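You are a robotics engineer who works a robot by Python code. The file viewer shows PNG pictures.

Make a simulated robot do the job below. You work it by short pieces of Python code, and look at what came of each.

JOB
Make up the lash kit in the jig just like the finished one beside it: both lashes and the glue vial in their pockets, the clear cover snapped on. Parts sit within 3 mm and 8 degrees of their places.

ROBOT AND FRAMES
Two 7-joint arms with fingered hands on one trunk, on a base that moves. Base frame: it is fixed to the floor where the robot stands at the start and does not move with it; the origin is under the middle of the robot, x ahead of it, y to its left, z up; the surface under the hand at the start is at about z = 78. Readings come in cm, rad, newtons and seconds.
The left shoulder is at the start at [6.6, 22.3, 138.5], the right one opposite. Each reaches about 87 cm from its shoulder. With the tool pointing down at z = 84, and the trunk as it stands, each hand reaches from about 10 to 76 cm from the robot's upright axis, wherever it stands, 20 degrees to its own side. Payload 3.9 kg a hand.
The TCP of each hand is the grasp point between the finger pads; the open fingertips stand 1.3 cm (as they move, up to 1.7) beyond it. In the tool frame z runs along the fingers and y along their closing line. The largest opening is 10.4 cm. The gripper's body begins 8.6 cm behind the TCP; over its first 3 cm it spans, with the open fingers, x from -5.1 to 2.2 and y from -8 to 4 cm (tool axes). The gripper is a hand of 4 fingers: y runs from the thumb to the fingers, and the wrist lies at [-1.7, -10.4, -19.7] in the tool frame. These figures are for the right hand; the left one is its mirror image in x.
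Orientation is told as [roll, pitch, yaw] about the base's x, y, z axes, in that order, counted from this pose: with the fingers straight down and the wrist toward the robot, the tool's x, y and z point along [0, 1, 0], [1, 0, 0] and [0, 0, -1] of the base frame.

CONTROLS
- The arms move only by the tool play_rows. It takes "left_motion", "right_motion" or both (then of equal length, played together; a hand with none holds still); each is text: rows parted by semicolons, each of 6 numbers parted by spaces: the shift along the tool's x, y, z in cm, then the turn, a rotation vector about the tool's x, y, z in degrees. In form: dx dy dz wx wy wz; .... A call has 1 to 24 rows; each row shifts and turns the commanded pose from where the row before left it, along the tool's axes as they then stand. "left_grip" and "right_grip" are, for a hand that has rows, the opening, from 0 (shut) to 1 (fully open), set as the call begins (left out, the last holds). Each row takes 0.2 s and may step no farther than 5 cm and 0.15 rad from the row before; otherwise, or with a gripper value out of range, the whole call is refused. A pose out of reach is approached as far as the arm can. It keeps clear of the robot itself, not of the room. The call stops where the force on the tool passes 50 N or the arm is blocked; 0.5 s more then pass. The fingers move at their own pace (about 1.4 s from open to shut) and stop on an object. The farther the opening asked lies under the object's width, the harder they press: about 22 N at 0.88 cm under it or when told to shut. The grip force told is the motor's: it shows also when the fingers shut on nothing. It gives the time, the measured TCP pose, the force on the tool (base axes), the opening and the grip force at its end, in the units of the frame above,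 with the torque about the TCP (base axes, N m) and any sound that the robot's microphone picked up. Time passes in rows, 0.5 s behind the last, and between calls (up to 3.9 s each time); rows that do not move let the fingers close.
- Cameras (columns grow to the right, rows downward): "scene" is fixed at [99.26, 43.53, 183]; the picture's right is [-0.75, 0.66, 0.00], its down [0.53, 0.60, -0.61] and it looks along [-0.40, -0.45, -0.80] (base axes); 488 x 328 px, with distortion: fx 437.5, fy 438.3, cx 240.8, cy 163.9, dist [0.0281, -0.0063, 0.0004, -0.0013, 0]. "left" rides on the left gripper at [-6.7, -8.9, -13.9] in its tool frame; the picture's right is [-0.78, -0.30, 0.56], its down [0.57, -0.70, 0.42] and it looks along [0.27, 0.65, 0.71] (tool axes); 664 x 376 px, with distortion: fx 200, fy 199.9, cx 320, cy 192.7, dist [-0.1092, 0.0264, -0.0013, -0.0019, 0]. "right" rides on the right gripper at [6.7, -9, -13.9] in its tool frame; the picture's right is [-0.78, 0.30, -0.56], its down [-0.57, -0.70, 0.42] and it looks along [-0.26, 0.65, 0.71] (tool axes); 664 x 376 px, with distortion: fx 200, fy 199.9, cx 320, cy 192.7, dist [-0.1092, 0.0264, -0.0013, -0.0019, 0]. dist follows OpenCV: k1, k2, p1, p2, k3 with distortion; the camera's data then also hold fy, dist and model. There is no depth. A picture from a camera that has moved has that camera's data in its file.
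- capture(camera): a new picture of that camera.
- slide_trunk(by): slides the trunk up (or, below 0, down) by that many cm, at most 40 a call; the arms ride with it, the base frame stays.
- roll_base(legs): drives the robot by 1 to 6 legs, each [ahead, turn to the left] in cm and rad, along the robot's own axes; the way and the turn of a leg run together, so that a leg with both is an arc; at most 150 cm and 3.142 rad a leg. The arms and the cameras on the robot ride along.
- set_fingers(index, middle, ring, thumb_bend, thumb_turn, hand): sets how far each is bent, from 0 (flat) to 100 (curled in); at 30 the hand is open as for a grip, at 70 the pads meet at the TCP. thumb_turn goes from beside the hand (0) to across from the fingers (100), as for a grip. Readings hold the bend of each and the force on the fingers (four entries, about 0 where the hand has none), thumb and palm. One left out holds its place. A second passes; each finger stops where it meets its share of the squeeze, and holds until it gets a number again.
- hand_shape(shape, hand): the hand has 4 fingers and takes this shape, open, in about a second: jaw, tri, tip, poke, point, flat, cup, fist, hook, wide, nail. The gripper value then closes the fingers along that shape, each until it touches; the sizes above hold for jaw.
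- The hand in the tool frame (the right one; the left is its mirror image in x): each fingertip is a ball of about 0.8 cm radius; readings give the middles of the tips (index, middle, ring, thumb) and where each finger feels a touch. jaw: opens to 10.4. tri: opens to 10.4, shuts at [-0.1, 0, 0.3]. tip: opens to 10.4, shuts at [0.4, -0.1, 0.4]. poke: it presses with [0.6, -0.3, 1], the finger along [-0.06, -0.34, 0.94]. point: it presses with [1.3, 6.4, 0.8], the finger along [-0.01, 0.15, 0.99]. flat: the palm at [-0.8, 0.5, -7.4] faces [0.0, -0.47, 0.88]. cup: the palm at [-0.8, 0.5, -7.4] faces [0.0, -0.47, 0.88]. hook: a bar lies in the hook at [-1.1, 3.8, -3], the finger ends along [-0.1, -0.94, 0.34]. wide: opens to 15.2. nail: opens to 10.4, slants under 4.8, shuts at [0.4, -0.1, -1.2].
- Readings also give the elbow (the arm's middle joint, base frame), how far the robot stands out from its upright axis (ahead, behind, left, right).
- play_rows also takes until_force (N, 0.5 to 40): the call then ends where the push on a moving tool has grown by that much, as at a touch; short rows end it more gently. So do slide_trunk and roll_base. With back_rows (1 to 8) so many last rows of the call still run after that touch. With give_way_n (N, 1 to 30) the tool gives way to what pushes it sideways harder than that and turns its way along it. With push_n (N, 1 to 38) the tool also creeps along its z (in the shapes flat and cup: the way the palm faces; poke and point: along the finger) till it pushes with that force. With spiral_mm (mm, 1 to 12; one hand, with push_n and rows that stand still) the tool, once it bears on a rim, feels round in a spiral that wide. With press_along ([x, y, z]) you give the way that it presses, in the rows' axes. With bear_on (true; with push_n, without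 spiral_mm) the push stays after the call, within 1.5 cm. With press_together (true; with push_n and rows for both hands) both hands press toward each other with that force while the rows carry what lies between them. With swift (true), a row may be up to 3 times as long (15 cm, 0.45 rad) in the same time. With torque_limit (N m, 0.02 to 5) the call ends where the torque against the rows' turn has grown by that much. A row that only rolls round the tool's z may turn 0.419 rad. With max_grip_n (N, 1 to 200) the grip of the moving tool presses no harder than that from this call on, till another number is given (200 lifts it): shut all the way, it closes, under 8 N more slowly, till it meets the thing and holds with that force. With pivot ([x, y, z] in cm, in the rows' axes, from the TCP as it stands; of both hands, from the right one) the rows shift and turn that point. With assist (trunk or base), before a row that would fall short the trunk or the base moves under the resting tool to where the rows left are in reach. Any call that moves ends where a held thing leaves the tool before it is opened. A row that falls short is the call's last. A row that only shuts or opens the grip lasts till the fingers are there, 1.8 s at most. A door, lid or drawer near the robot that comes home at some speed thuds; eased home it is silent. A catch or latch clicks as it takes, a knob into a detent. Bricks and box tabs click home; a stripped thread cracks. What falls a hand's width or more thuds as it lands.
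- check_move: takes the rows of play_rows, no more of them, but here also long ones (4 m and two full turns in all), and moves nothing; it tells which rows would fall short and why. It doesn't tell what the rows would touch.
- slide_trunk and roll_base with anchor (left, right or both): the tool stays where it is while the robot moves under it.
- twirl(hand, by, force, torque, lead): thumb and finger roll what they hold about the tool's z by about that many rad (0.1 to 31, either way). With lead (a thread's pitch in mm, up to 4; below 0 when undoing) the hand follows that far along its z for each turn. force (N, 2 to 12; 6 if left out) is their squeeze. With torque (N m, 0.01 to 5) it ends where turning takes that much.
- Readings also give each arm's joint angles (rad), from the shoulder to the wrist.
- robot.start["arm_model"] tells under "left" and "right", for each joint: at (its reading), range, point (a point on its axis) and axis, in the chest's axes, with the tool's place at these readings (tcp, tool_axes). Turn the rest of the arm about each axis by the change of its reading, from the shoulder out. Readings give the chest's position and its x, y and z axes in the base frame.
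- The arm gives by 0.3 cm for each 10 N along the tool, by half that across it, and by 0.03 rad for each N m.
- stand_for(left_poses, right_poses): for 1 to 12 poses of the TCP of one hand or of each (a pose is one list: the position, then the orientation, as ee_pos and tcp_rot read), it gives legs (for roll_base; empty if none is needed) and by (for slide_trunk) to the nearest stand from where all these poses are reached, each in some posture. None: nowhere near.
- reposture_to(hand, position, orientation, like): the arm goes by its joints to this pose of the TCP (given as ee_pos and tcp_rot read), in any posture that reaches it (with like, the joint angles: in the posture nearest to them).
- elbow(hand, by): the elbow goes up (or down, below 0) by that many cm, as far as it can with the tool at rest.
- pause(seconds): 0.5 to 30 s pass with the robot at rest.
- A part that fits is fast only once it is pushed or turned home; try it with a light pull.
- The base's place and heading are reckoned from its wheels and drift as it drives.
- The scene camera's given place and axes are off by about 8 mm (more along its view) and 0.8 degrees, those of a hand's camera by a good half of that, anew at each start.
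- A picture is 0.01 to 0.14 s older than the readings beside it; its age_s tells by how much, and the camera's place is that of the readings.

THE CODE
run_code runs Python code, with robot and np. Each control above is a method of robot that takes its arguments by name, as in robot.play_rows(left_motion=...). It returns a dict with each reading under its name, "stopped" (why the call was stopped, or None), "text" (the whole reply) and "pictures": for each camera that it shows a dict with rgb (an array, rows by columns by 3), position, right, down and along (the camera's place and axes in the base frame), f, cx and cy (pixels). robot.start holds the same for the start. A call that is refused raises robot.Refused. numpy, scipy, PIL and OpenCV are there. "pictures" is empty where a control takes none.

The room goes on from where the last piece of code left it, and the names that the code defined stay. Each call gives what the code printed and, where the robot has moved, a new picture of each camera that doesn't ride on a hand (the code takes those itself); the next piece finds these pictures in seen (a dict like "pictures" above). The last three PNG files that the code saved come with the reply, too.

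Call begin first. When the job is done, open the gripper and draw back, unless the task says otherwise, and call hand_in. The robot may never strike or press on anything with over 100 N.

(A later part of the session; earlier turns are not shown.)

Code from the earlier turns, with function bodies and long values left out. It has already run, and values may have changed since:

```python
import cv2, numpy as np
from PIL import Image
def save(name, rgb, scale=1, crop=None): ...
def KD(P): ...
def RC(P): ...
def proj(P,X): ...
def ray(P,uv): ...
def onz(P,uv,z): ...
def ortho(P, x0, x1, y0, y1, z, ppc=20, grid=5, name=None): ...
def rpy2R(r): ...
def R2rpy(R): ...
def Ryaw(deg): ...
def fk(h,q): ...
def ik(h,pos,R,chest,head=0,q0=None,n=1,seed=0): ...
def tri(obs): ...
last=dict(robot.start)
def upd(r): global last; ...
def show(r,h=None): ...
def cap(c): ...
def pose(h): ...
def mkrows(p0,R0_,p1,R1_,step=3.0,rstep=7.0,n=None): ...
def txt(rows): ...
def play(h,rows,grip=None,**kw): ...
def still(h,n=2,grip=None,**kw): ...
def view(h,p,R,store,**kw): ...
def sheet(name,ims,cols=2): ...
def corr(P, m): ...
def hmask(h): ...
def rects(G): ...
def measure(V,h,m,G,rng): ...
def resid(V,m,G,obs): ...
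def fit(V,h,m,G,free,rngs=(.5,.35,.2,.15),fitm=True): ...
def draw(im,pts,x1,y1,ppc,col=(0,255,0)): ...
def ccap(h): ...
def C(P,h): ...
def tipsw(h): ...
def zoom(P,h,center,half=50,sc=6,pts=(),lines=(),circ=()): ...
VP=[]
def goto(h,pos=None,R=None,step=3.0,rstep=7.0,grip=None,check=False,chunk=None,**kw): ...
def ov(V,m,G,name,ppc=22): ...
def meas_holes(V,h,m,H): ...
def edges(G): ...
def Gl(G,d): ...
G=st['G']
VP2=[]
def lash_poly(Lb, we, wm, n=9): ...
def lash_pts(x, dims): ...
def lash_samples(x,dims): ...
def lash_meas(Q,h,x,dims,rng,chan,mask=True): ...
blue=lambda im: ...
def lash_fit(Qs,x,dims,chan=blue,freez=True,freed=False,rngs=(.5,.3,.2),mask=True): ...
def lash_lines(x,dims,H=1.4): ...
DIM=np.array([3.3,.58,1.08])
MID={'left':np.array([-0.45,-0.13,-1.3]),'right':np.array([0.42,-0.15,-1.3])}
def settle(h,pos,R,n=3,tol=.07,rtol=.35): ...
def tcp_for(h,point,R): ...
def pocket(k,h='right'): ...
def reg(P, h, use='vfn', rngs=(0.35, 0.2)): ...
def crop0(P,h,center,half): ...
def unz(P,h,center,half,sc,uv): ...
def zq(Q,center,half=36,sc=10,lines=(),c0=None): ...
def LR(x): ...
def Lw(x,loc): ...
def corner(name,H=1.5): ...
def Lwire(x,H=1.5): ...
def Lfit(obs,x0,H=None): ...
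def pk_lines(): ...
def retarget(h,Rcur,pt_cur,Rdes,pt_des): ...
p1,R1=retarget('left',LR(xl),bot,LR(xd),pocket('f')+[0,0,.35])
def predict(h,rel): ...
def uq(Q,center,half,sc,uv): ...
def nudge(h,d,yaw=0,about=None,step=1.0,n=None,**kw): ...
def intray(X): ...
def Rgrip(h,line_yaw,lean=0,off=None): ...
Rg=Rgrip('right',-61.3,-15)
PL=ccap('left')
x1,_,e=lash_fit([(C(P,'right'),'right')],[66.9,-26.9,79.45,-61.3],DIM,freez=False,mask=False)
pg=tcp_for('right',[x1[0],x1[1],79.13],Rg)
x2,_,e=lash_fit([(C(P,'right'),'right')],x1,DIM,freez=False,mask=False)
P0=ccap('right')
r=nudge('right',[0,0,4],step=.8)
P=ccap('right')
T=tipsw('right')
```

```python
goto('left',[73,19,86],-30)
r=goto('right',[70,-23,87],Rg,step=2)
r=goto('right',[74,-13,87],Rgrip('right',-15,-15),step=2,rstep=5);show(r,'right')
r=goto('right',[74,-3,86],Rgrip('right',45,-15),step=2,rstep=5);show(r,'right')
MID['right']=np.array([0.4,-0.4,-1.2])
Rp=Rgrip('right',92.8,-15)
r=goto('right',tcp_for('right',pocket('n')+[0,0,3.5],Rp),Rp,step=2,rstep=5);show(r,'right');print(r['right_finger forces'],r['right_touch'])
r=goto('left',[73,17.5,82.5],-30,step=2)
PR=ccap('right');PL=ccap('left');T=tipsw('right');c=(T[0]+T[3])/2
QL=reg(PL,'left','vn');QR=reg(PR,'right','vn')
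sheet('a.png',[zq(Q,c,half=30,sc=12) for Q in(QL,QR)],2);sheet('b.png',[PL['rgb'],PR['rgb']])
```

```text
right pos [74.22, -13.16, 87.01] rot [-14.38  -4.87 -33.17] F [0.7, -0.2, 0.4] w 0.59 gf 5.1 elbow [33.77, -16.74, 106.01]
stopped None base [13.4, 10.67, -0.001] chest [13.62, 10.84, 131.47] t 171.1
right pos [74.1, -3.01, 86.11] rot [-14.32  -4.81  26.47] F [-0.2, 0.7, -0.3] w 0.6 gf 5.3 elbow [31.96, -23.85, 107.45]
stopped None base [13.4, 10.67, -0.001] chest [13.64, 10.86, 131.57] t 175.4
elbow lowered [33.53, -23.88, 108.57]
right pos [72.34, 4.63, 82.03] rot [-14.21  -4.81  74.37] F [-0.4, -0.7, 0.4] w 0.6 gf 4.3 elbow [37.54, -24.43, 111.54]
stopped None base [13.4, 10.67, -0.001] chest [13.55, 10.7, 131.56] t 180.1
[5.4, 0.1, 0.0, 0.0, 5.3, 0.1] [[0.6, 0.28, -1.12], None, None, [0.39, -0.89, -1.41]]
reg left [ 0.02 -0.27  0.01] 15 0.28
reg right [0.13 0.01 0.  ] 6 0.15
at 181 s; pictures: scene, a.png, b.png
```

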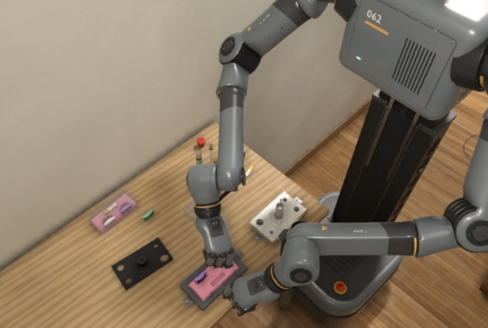

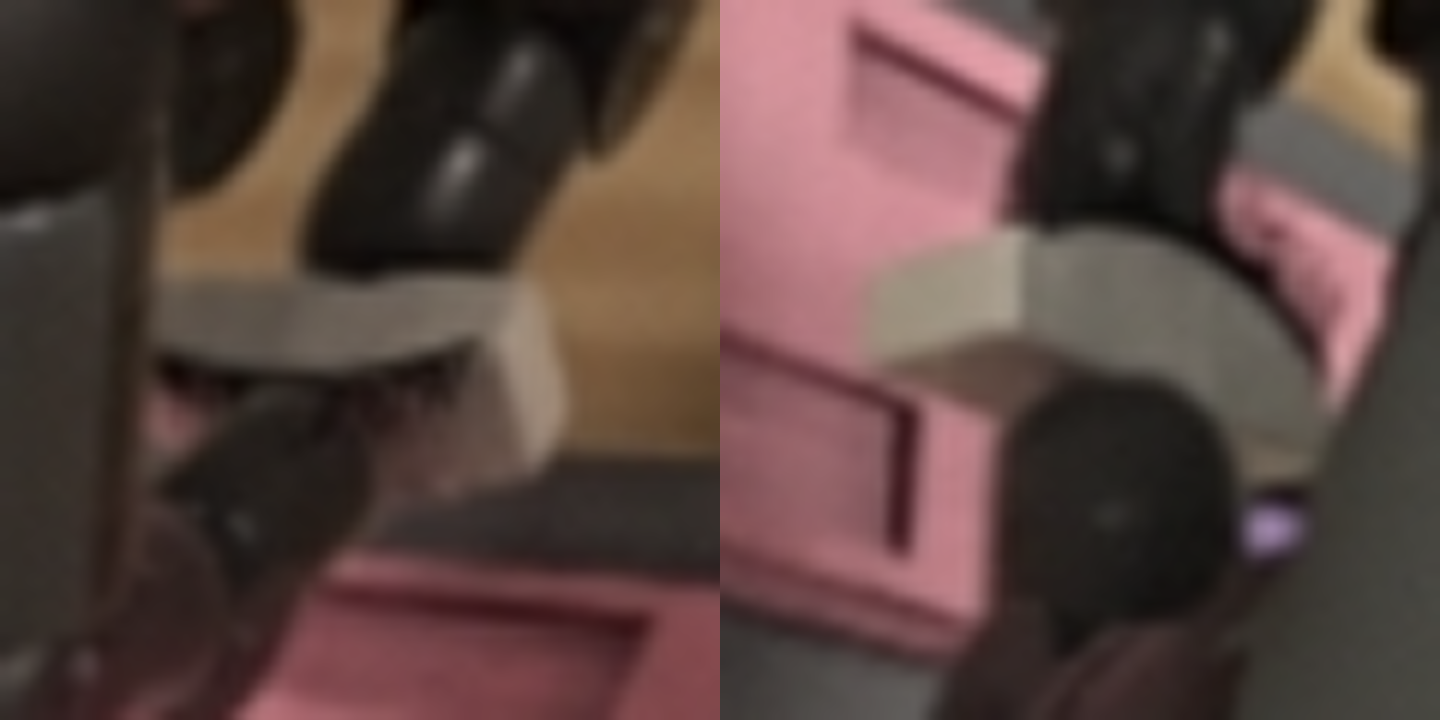

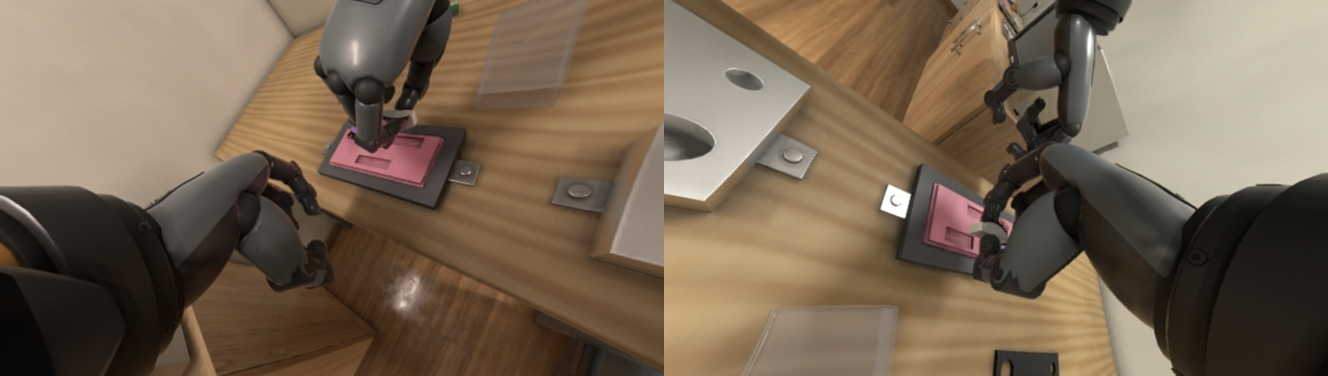

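```python
ob=[(QL,n,uq(QL,c,30,12,uv)) for n,uv in dict(nbt=(527,275),nft=(490,335),nbb=(570,410),nfb=(532,475)).items()]
ob+=[(QR,n,uq(QR,c,30,12,uv)) for n,uv in dict(nbt=(302,335),nft=(307,230),nbb=(150,362),nfb=(152,275),fbt=(595,478),fft=(602,395)).items()]
xl=Lfit(ob,[71.5,4.5,83.5,92,0,0],H=1.42);print(xl,Lw(xl,[0,0,-1.42]),pocket('n'));print(T)
sheet('a.png',[zq(Q,c,half=36,sc=10,lines=Lwire(xl,1.42)+pk_lines()) for Q in(QL,QR)],2)
```

```text
res px 0.35
[71.65  4.4  83.66 91.23  3.08  2.23  1.5 ] [71.59  4.47 82.24] [71.44  4.48 79.66]
[[71.32  5.43 83.01]
 [71.59  3.9  87.61]
 [73.23  3.11 88.73]
 [71.38  2.95 83.12]]
at 181 s; pictures: a.png
```

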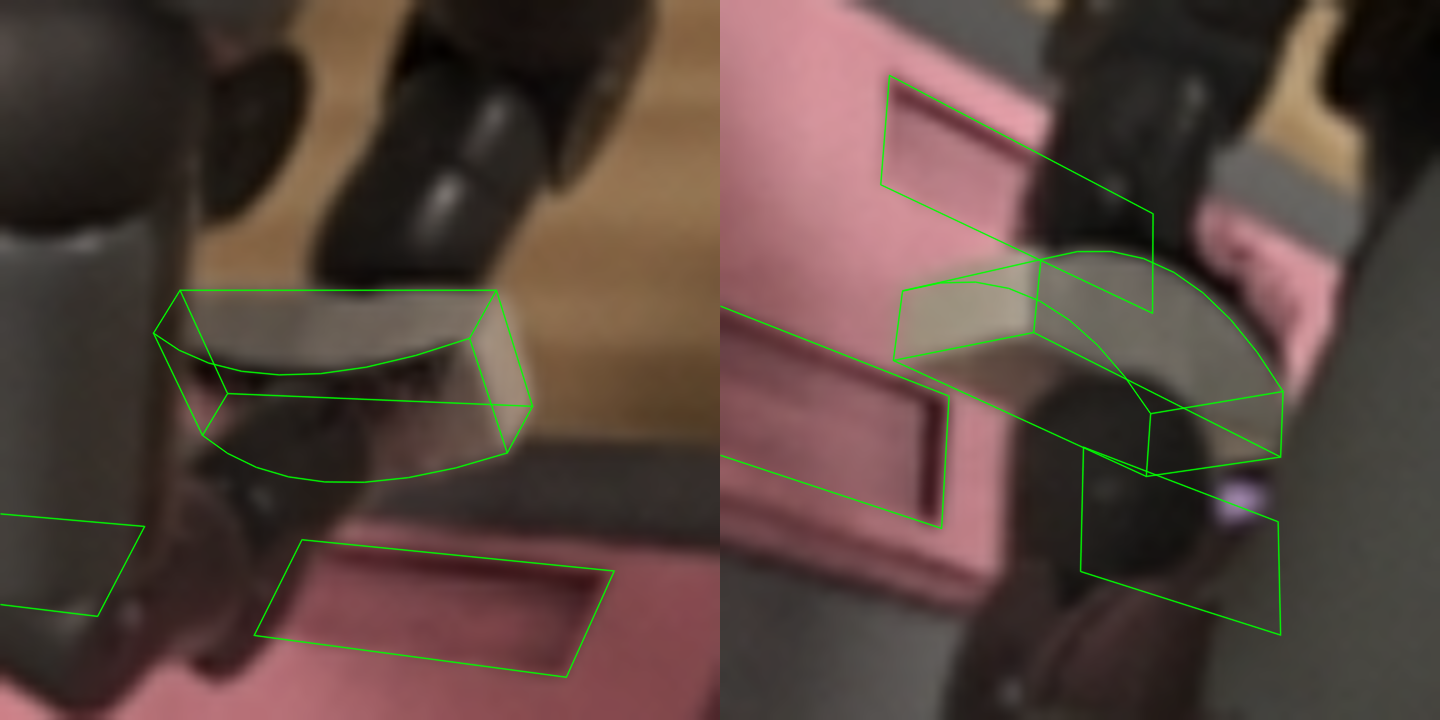

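```python
r=nudge('right',[-.15,0,-2.35],1.4,about=xl[:3],step=.4,until_force=2);show(r,'right');print(r['right_finger forces'],r['right_touch'])
def look(k,xt,H=1.42,use='vn',half=30,sc=12):
    global PR,PL,QL,QR,c
    PR=ccap('right');PL=ccap('left');QL=reg(PL,'left',use);QR=reg(PR,'right',use);c=pocket(k)+[0,0,.7]
    sheet('a.png',[zq(Q,c,half=half,sc=sc,lines=Lwire(xt,H)+pk_lines()) for Q in(QL,QR)]+[zq(Q,c,half=half,sc=sc) for Q in(QL,QR)],2)
xt=np.r_[pocket('n')+[.05,-.07,1.65],92.8,3,2];look('n',xt)
```

```text
right pos [72.1, 4.62, 79.72] rot [-14.15  -4.7   75.97] F [-0.2, -0.2, 0.0] w 0.6 gf 5.1 elbow [38.32, -23.54, 111.27]
stopped None base [13.4, 10.67, -0.001] chest [13.49, 10.67, 131.49] t 182.5
[5.5, 0.0, 0.0, 0.0, 5.2, 0.1] [[0.62, 0.26, -1.19], None, None, [0.3, -0.93, -1.41]]
reg left [-0.02 -0.18  0.  ] 9 0.67
reg right [-0.09 -0.   -0.  ] 1 0.04
at 183 s; pictures: scene, a.png
```

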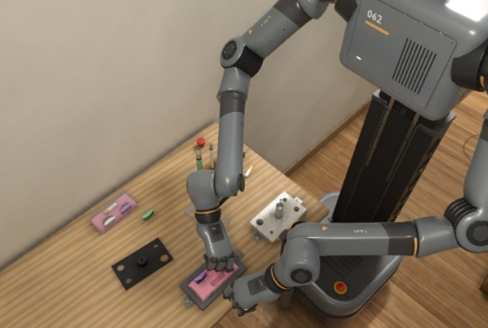

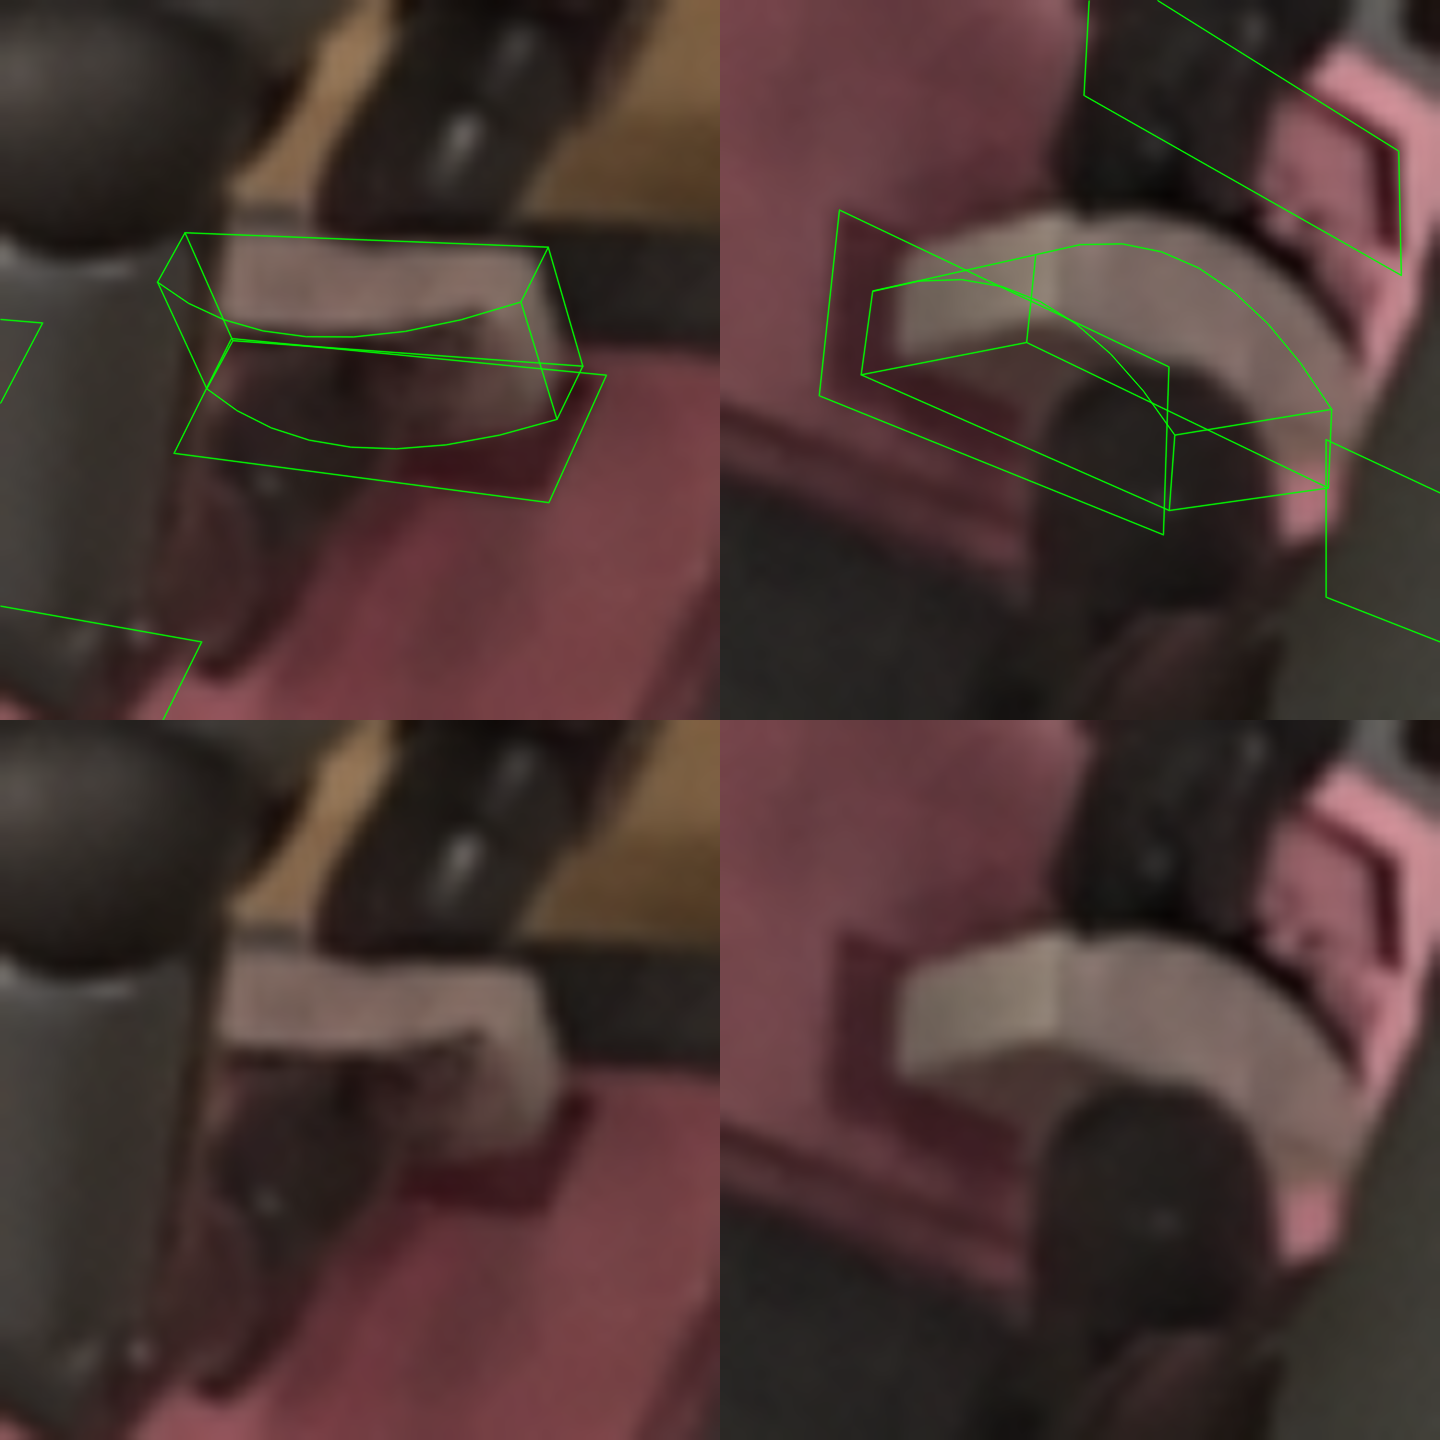

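```python
def pkc(k,n):
    cc,s=np.cos(np.radians(G['tt'])),np.sin(np.radians(G['tt']));a=G[k+('a0' if n[0]=='n' else 'a1')];b=G[k+('b0' if n[1]=='b' else 'b1')]
    return np.array([G['tx']+a*cc-b*s,G['ty']+a*s+b*cc,G['tz']])
def rereg(Q,pairs):
    d=np.mean([X-onz(Q,[uv],X[2])[0] for X,uv in pairs],0);Q2=dict(Q);Q2['position']=Q['position']+d;print('rereg',d);return Q2
QL2=rereg(QL,[(pkc('n',n),uq(QL,c,30,12,uv)) for n,uv in dict(nb=(598,371),nf=(549,494)).items()])
QR2=rereg(QR,[(pkc('n',n),uq(QR,c,30,12,uv)) for n,uv in dict(nf=(120,210),nb=(101,394)).items()])
ob=[(QL2,n,uq(QL,c,30,12,uv)) for n,uv in dict(nbt=(533,245),nft=(497,305),nbb=(565,350),nfb=(535,415)).items()]
ob+=[(QR2,n,uq(QR,c,30,12,uv)) for n,uv in dict(nbt=(335,318),nft=(340,210),nbb=(175,355),nfb=(180,255),fbt=(625,470),fft=(640,380)).items()]
xl=Lfit(ob,xt,H=1.42);print(xl,Lw(xl,[0,0,-1.42]),pocket('n'))
print(intray(Lw(xl,[corner(n,1.42) for n in('nbb','nfb','fbb','ffb')]+[[0,.54,-1.42]])),[round(float(G['n'+k]),2) for k in('a0','a1','b0','b1')])
sheet('a.png',[zq(Q,c,half=30,sc=12,lines=Lwire(xl,1.42)+pk_lines()) for Q in(QL2,QR2)],2)
```

```text
rereg [-0.05  0.05  0.  ]
rereg [-0.01 -0.01  0.  ]
res px 0.44
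[71.51  4.58 81.49 91.9   1.17  1.8   1.5 ] [71.46  4.61 80.07] [71.44  4.48 79.66]
[[-4.47 -2.02  0.46]
 [-4.46 -1.44  0.47]
 [-1.17 -2.07  0.35]
 [-1.16 -1.49  0.36]
 [-2.81 -0.97  0.43]] [-4.61, -1.08, -2.3, -0.97]
at 183 s; pictures: a.png
```

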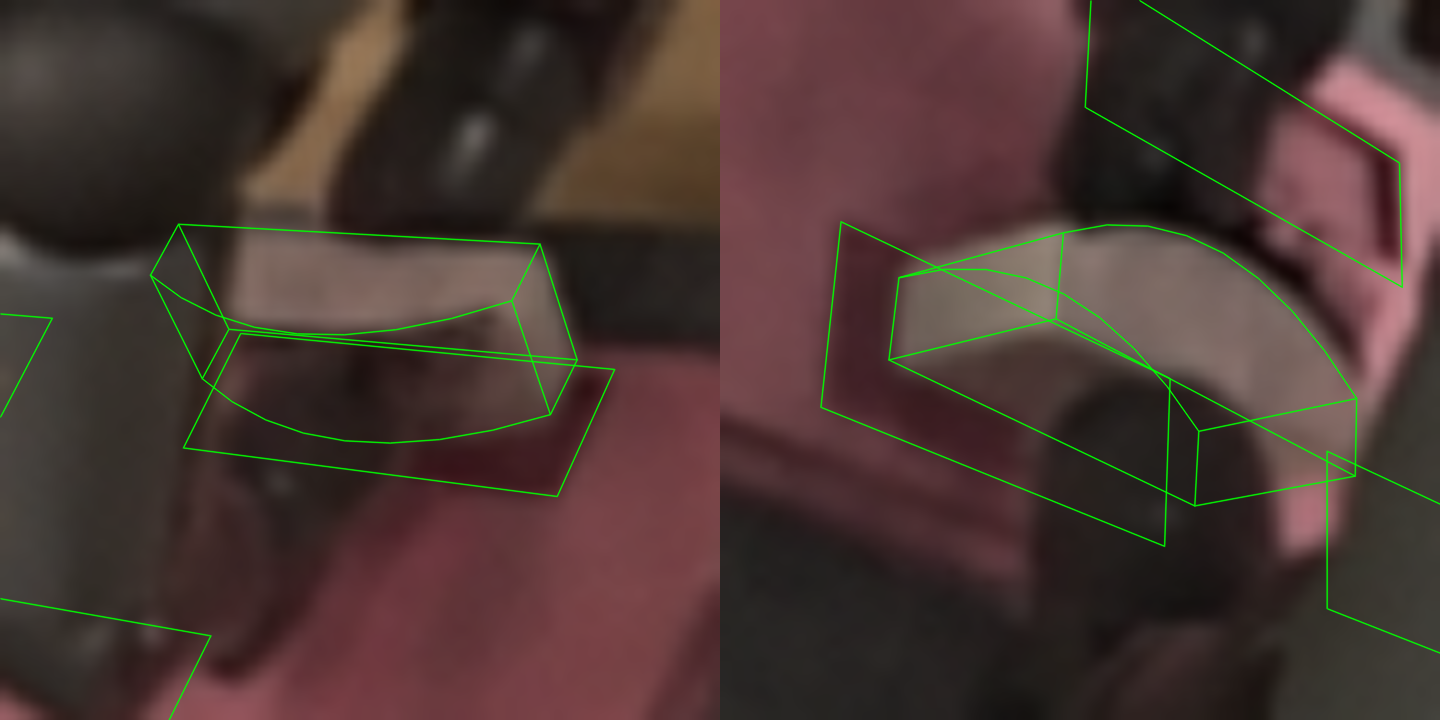

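```python
r=nudge('right',[-.02,-.12,-.15],.7,about=xl[:3],n=2);show(r,'right')
r=nudge('right',[0,0,-.7],step=.07,until_force=1.3);show(r,'right');print(r['right_finger forces'],r['right_touch'])
xt=np.r_[pocket('n')+[.05,-.03,1.42],92.8,1.5,2];look('n',xt)
```

```text
right pos [72.13, 4.52, 79.71] rot [-14.21  -4.93  76.43] F [0.5, -1.0, 0.0] w 0.6 gf 4.9 elbow [38.32, -23.54, 111.27]
stopped None base [13.4, 10.67, -0.001] chest [13.48, 10.66, 131.49] t 183.1
STOPPED stopped in row 8 (right hand): the force on the tool changed by as much as was asked; the commanded pose now lies on the row's line, as far along as the tool got
right pos [71.98, 4.62, 79.29] rot [-14.21  -4.81  76.55] F [-0.3, -0.3, 1.9] w 0.64 gf 4.5 elbow [38.16, -23.4, 111.04]
stopped stopped in row 8 (right hand): the force on the tool changed by as much as was asked; the commanded pose now lies on the row's line, as far along as the tool got base [13.4, 10.67, -0.001] chest [13.47, 10.67, 131.49] t 185.2
[5.9, 0.1, 0.0, 0.0, 6.3, 0.0] [[0.63, 0.24, -1.17], None, None, [0.35, -0.97, -1.27]]
reg left [ 0.1  -0.19 -0.  ] 11 0.49
reg right [0. 0. 0.] 0 0.0
at 185 s; pictures: scene, a.png
```

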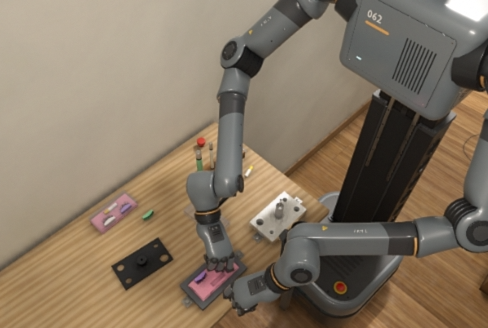

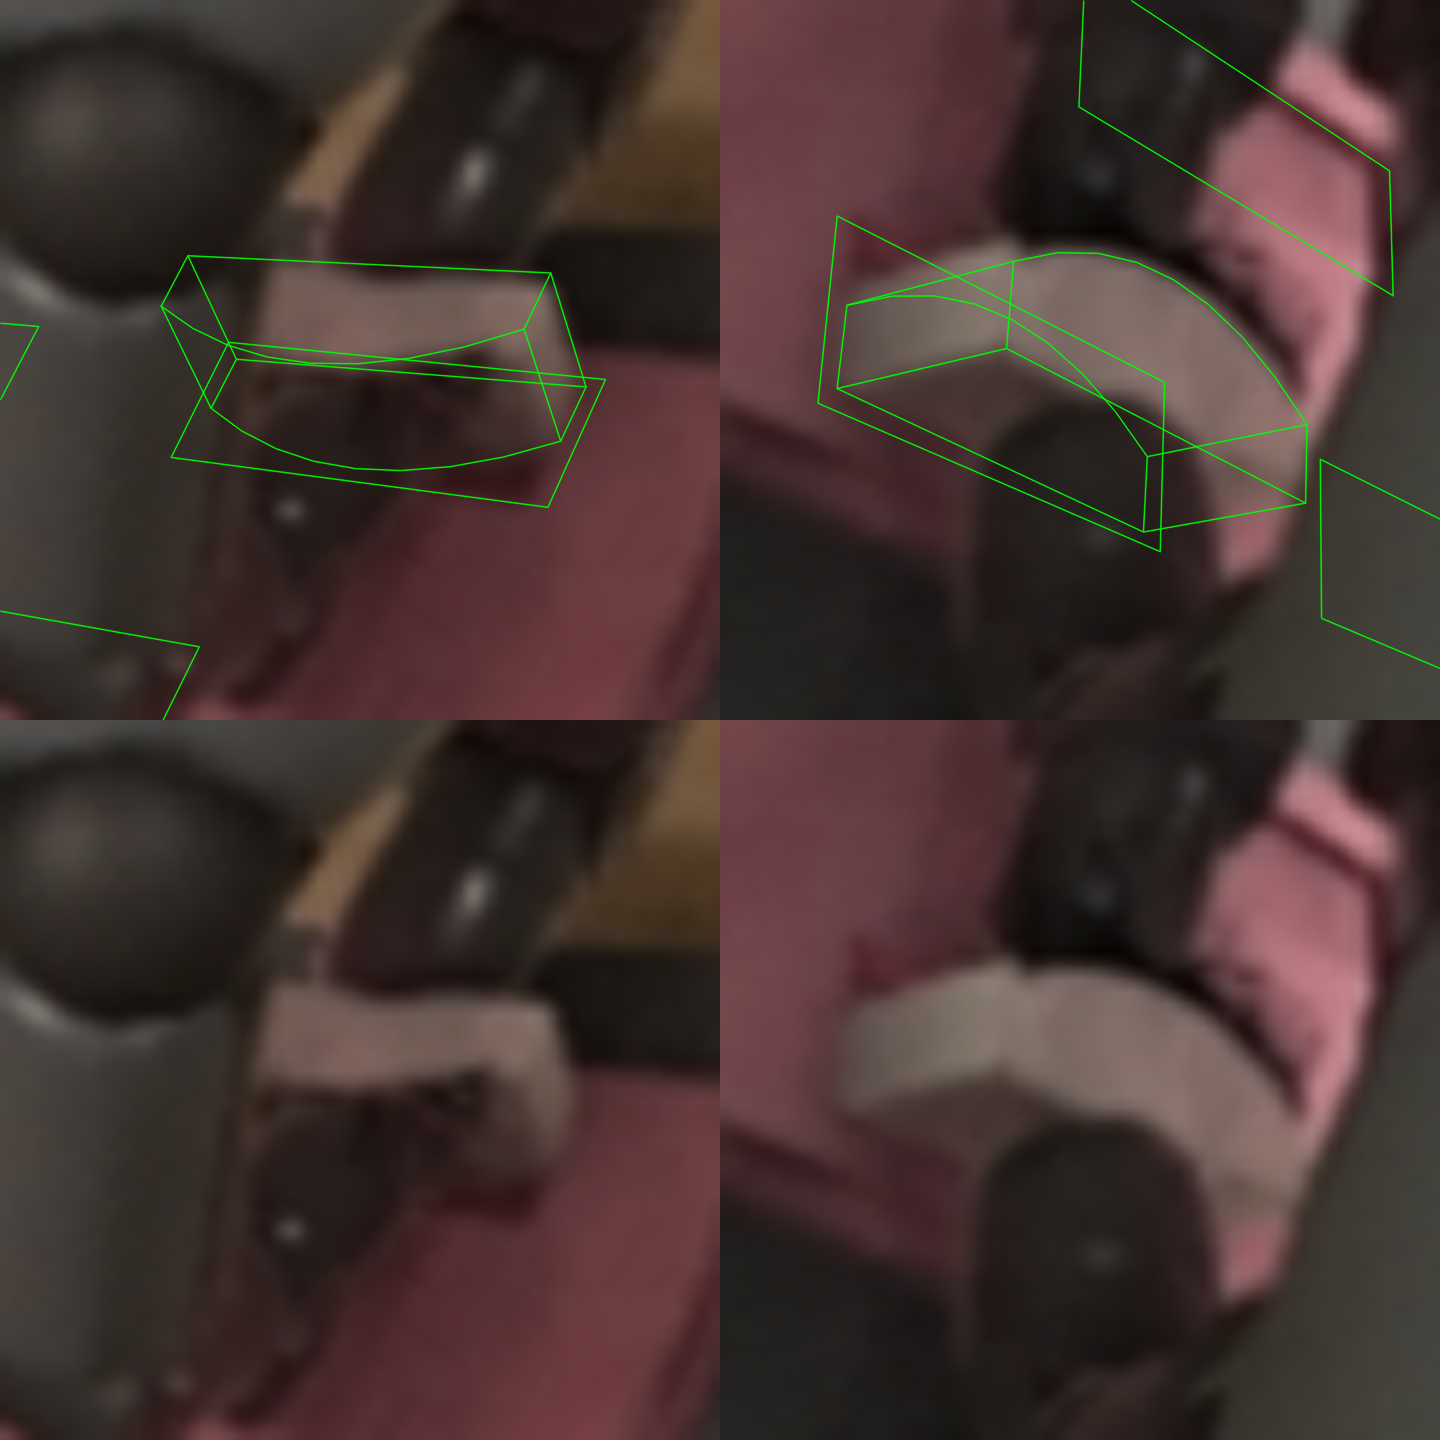

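```python
QLs=dict(QL2,rgb=PL['rgb'])
QR2=rereg(QR,[(pkc('n','nf'),uq(QR,c,30,12,(133,210)))])
ob=[(QLs,n,uq(QL,c,30,12,uv)) for n,uv in dict(nbt=(550,283),nft=(515,342),nbb=(578,385),nfb=(550,448)).items()]
ob+=[(QR2,n,uq(QR,c,30,12,uv)) for n,uv in dict(nbt=(288,345),nft=(293,240),nbb=(120,385),nfb=(127,292),fbt=(575,503),fft=(590,412)).items()]
xl=Lfit(ob,xt,H=1.42);print(xl,Lw(xl,[0,0,-1.42]),pocket('n'))
print(intray(Lw(xl,[corner(n,1.42) for n in('nbb','nfb','fbb','ffb')]+[[0,.54,-1.42]])),[round(float(G['n'+k]),2) for k in('a0','a1','b0','b1')])
sheet('a.png',[zq(Q,c,half=30,sc=12,lines=Lwire(xl,1.42)+pk_lines()) for Q in(QLs,QR2)],2)
```

```text
rereg [-0.14 -0.11  0.  ]
res px 0.43
[71.44  4.48 80.97 91.66  0.41  1.4   1.5 ] [71.41  4.48 79.55] [71.44  4.48 79.66]
[[-4.54 -2.13 -0.07]
 [-4.52 -1.55 -0.07]
 [-1.24 -2.2  -0.15]
 [-1.23 -1.62 -0.15]
 [-2.87 -1.09 -0.11]] [-4.61, -1.08, -2.3, -0.97]
at 185 s; pictures: a.png
```

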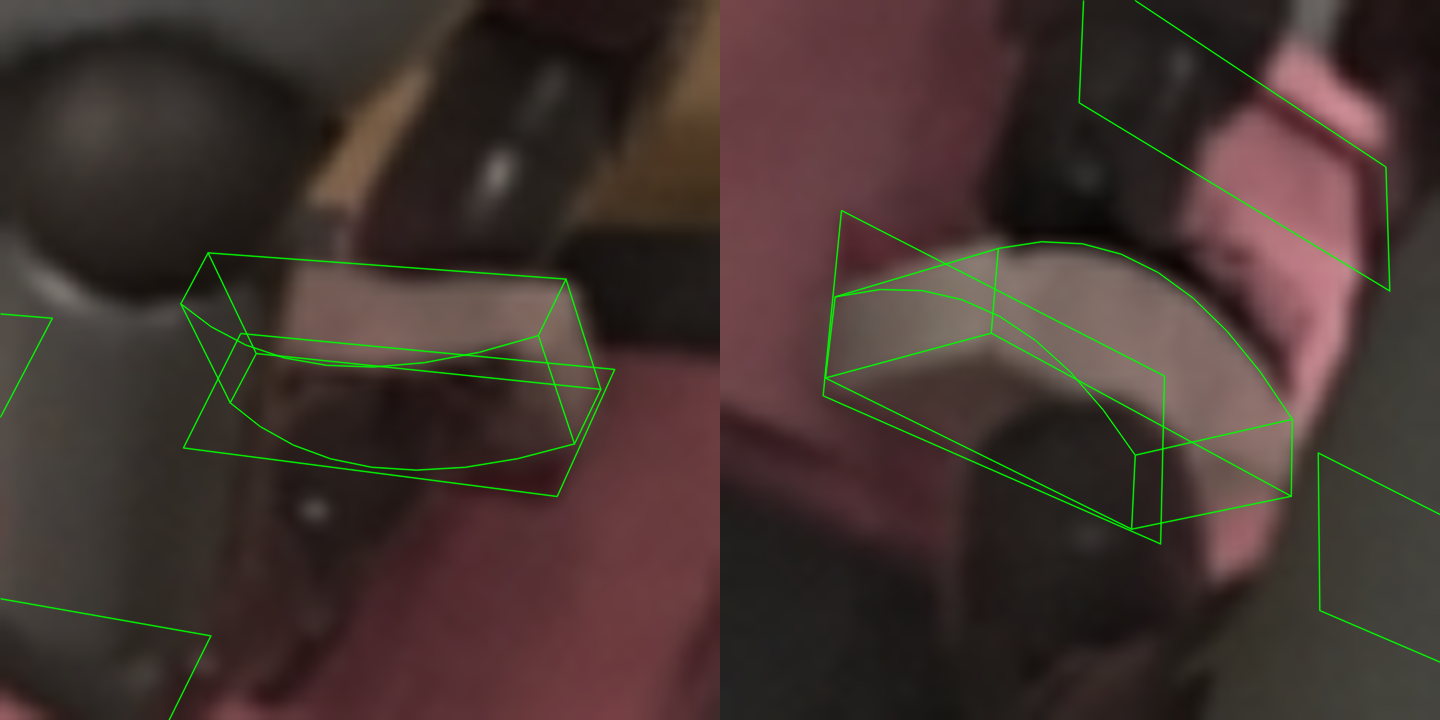

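```python
r=nudge('right',[.03,0,.04],n=1)
r=still('right',5,grip=.16);show(r,'right');print(r['right_finger forces'])
r=still('right',3,grip=.22)
r=nudge('right',[0,0,3.5],step=.7);r=nudge('right',[3,0,1],step=1.5);show(r,'right')
xt=np.r_[pocket('n')+[0,0,1.03],92.8,0,0];look('n',xt,use='v')
```

```text
right pos [72.06, 4.44, 79.38] rot [-14.21  -4.81  76.43] F [0.3, -1.9, 0.8] w 1.77 gf 0.1 elbow [38.37, -23.25, 111.6]
stopped None base [13.4, 10.67, -0.001] chest [13.47, 10.64, 131.49] t 187.3
[0.0, 0.0, 0.1, 0.1, 1.6, 0.0]
right pos [75.18, 4.21, 83.91] rot [-14.09  -4.7   76.43] F [0.1, -0.2, 0.0] w 2.23 gf 0.0 elbow [39.83, -23.44, 112.9]
stopped None base [13.4, 10.67, -0.001] chest [13.5, 10.68, 131.49] t 190.7
reg left [ 0.  -0.2  0. ] 8 0.23
reg right [0.11 0.12 0.  ] 7 0.23
at 191 s; pictures: scene, a.png
```

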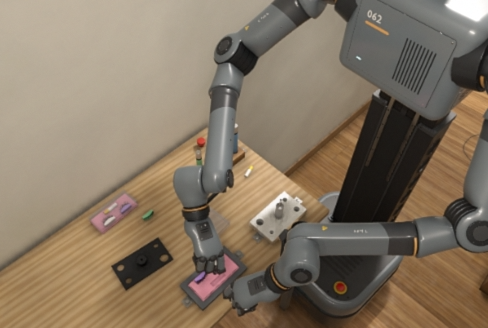

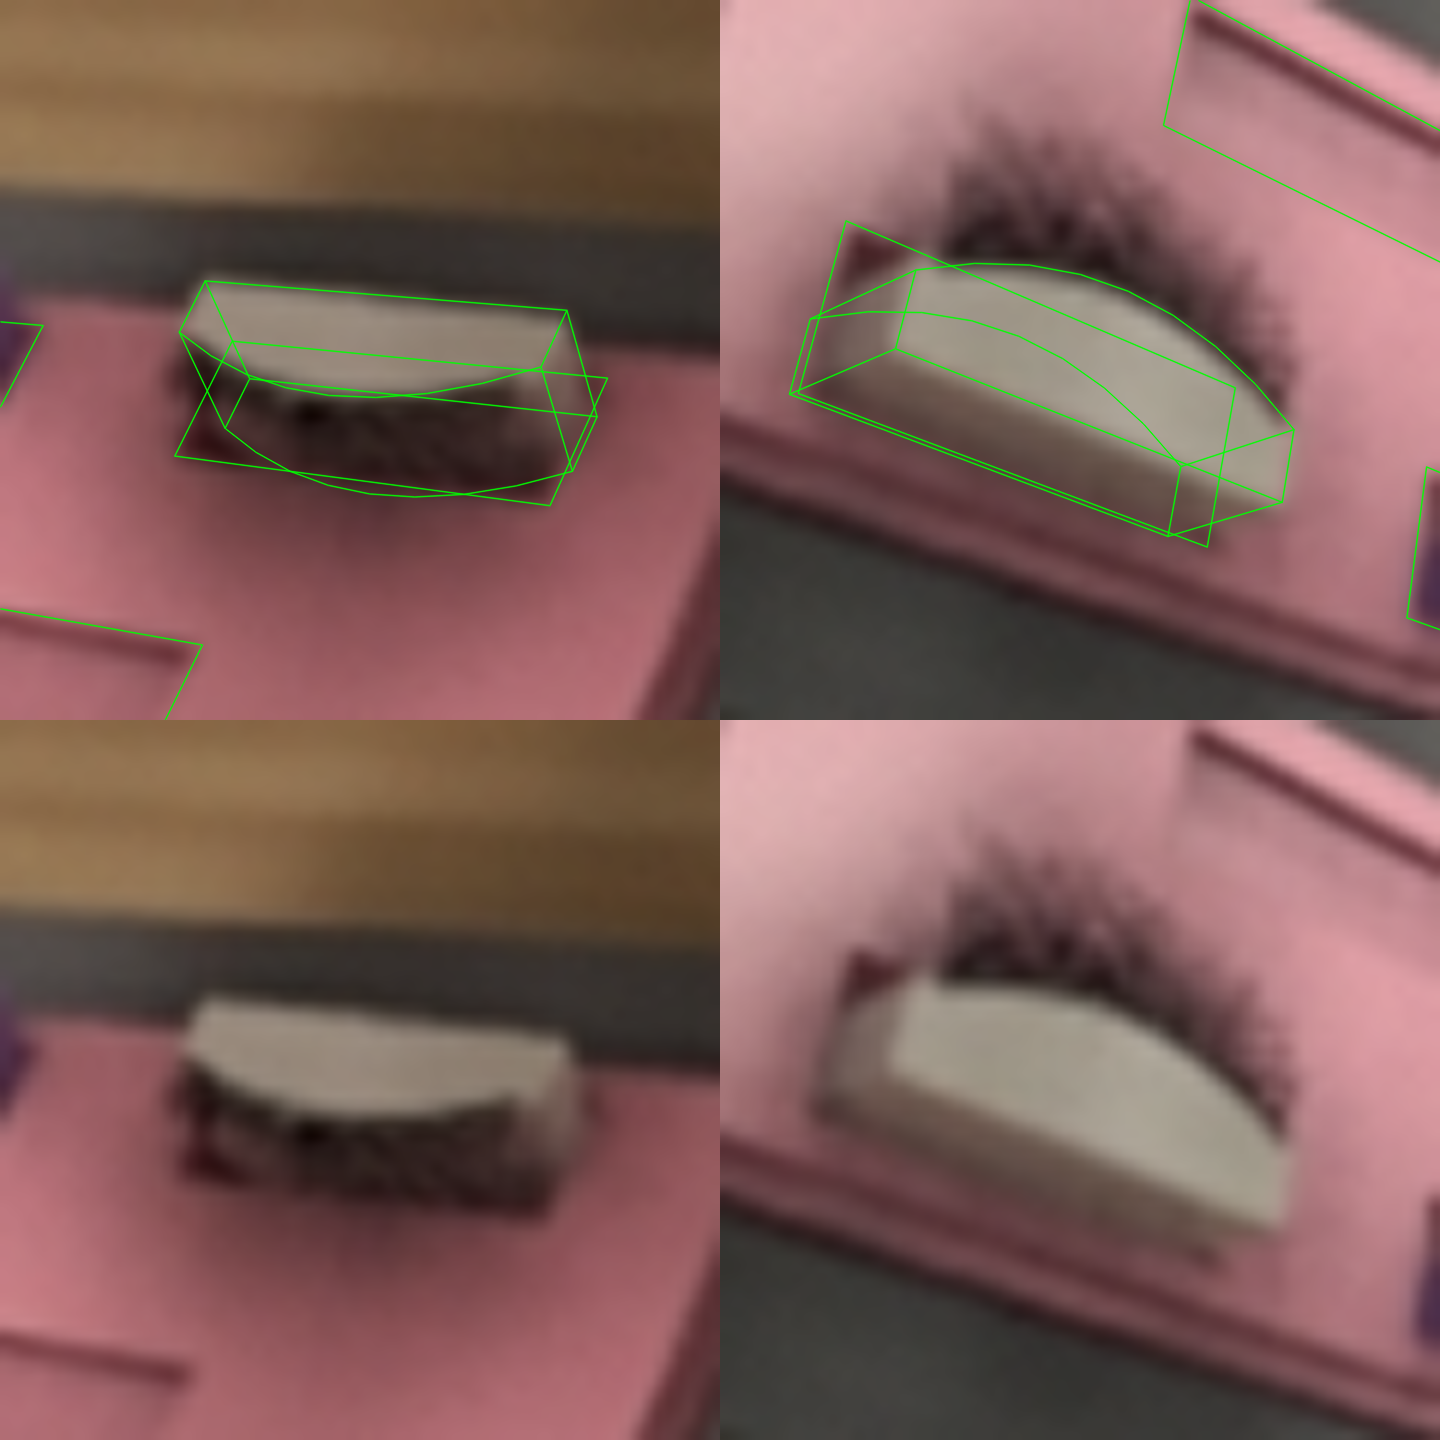

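```python
goto('right',[77,-4,90],Rgrip('right',50,-8),rstep=5)
r=goto('right',[80,-14,92],-10,rstep=5);show(r,'right')
r=goto('left',[68,15,96],-40)
r=upd(robot.slide_trunk(by=3,anchor='both'))
r=goto('left',[50,-4,97],-50);show(r,'left')
VV_=[]
still('left',3,grip=.2)
view('left',[45,-10,92],-50,VV_)
save('b.png',VV_[0]['rgb'],2)
Qs=[C(VV_[0],'left'),C(VP2[1],'left'),C(VP[2],'right'),C(R1,'right')]
sheet('a.png',[ortho(Q,39,52,-23,-9,z,26,grid=1) for z in (78,80.5) for Q in Qs],4)
```

```text
right pos [80.34, -14.06, 92.07] rot [ 0.    0.11 -9.8 ] F [0.2, 0.0, 0.7] w 2.23 gf 0.0 elbow [36.09, -22.91, 109.45]
stopped None base [13.4, 10.67, -0.001] chest [13.5, 10.66, 131.49] t 197.6
left pos [49.89, -4.1, 97.13] rot [  0.    -0.06 -49.96] F [0.9, -0.6, 0.5] w 2.62 gf 0.0 elbow [33.41, 36.83, 108.52]
stopped None base [13.4, 10.67, -0.001] chest [13.39, 10.66, 134.54] t 202.5
left pos [45.18, -10.05, 92.05] rot [ -0.06  -0.06 -49.96] F [-0.7, 0.5, 0.2] w 2.14 gf 0.0 elbow [31.77, 32.63, 107.47]
stopped None base [13.4, 10.67, -0.001] chest [13.54, 10.88, 134.61] t 204.8
Traceback (most recent call last):
  File "code48", line 11, in <module>
    Qs=[C(VV_[0],'left'),C(VP2[1],'left'),C(VP[2],'right'),C(R1,'right')]
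                                                           ~^^^^^^^^^^^^
  File "code12", line 5, in C
    def C(P,h): return corr(P,MM[h])
                       ~~~~^^^^^^^^^
  File "code11", line 5, in corr
    Rc=RC(P);Q=dict(P)
  File "code2", line 6, in RC
    M=np.array([P['right'],P['down'],P['along']],float)
                ~^^^^^^^^^
IndexError: only integers, slices (`:`), ellipsis (`...`), numpy.newaxis (`None`) and integer or boolean arrays are valid indices
at 205 s; pictures: scene, b.png
```

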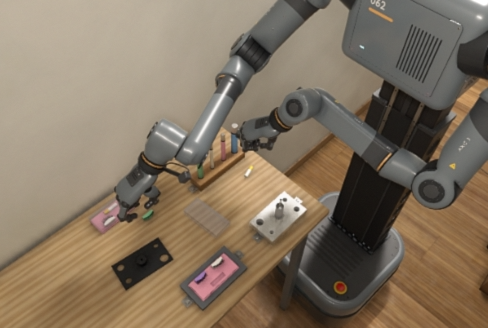

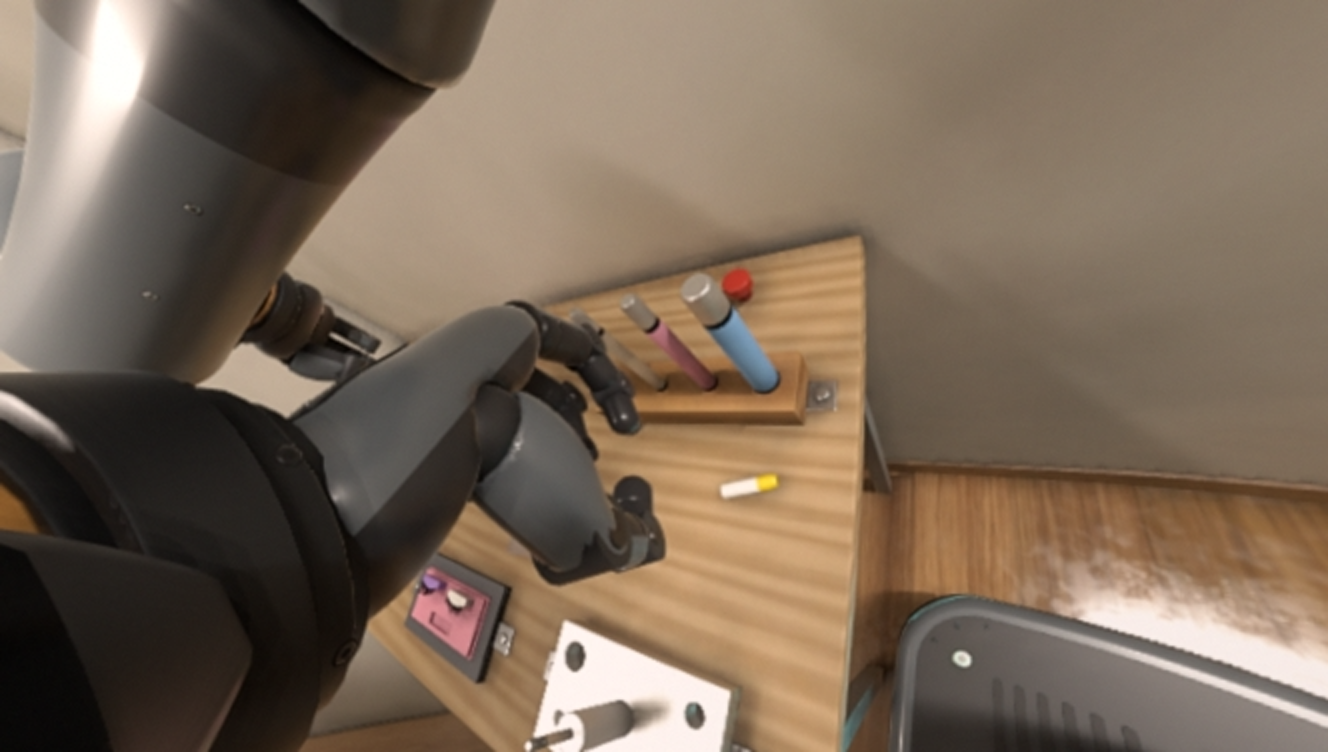

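```python
Qs=[C(VV_[0],'left'),C(VP2[1],'left'),C(VP[2],'right'),C(VP2[0],'left')]
sheet('a.png',[ortho(Q,39,52,-23,-9,z,26,grid=1) for z in (78,80.5) for Q in Qs],4)
# overlay tool-frame grid on the left hand in scene picture
Sx=cap('scene');p,R=pose('left');T=tipsw('left')
cc=proj(Sx,p).round().astype(int);half=32;sc=14
im=cv2.resize(np.ascontiguousarray(Sx['rgb'][cc[1]-half:cc[1]+half,cc[0]-half:cc[0]+half]),None,fx=sc,fy=sc,interpolation=cv2.INTER_CUBIC)
Image.fromarray(im).save('b.png')
# own camera: back-project onto the index's plane (tool x=-1)
Q=C(VV_[0],'left');ys=np.linspace(-8,8,640);zs=np.linspace(-12,2,560);Y,Z=np.meshgrid(ys,zs)
X=np.stack([np.full_like(Y,-1.1),Y,Z],-1)@R.T+p;uv=proj(Q,X).astype(np.float32);im=cv2.remap(Q['rgb'],uv[...,0],uv[...,1],cv2.INTER_CUBIC)
im=np.clip(im*1.6,0,255).astype(np.uint8)
for y in range(-8,9,1): cv2.line(im,(int((y+8)*40),0),(int((y+8)*40),560),(0,160,160),1);cv2.putText(im,str(y),(int((y+8)*40)+2,12),0,.4,(255,255,0))
for z in range(-12,3,1): cv2.line(im,(0,int((z+12)*40)),(640,int((z+12)*40)),(0,160,160),1);cv2.putText(im,str(z),(2,int((z+12)*40)-2),0,.4,(255,255,0))
Image.fromarray(im).save('c.png')
```

```text
at 205 s; pictures: a.png, b.png, c.png
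```

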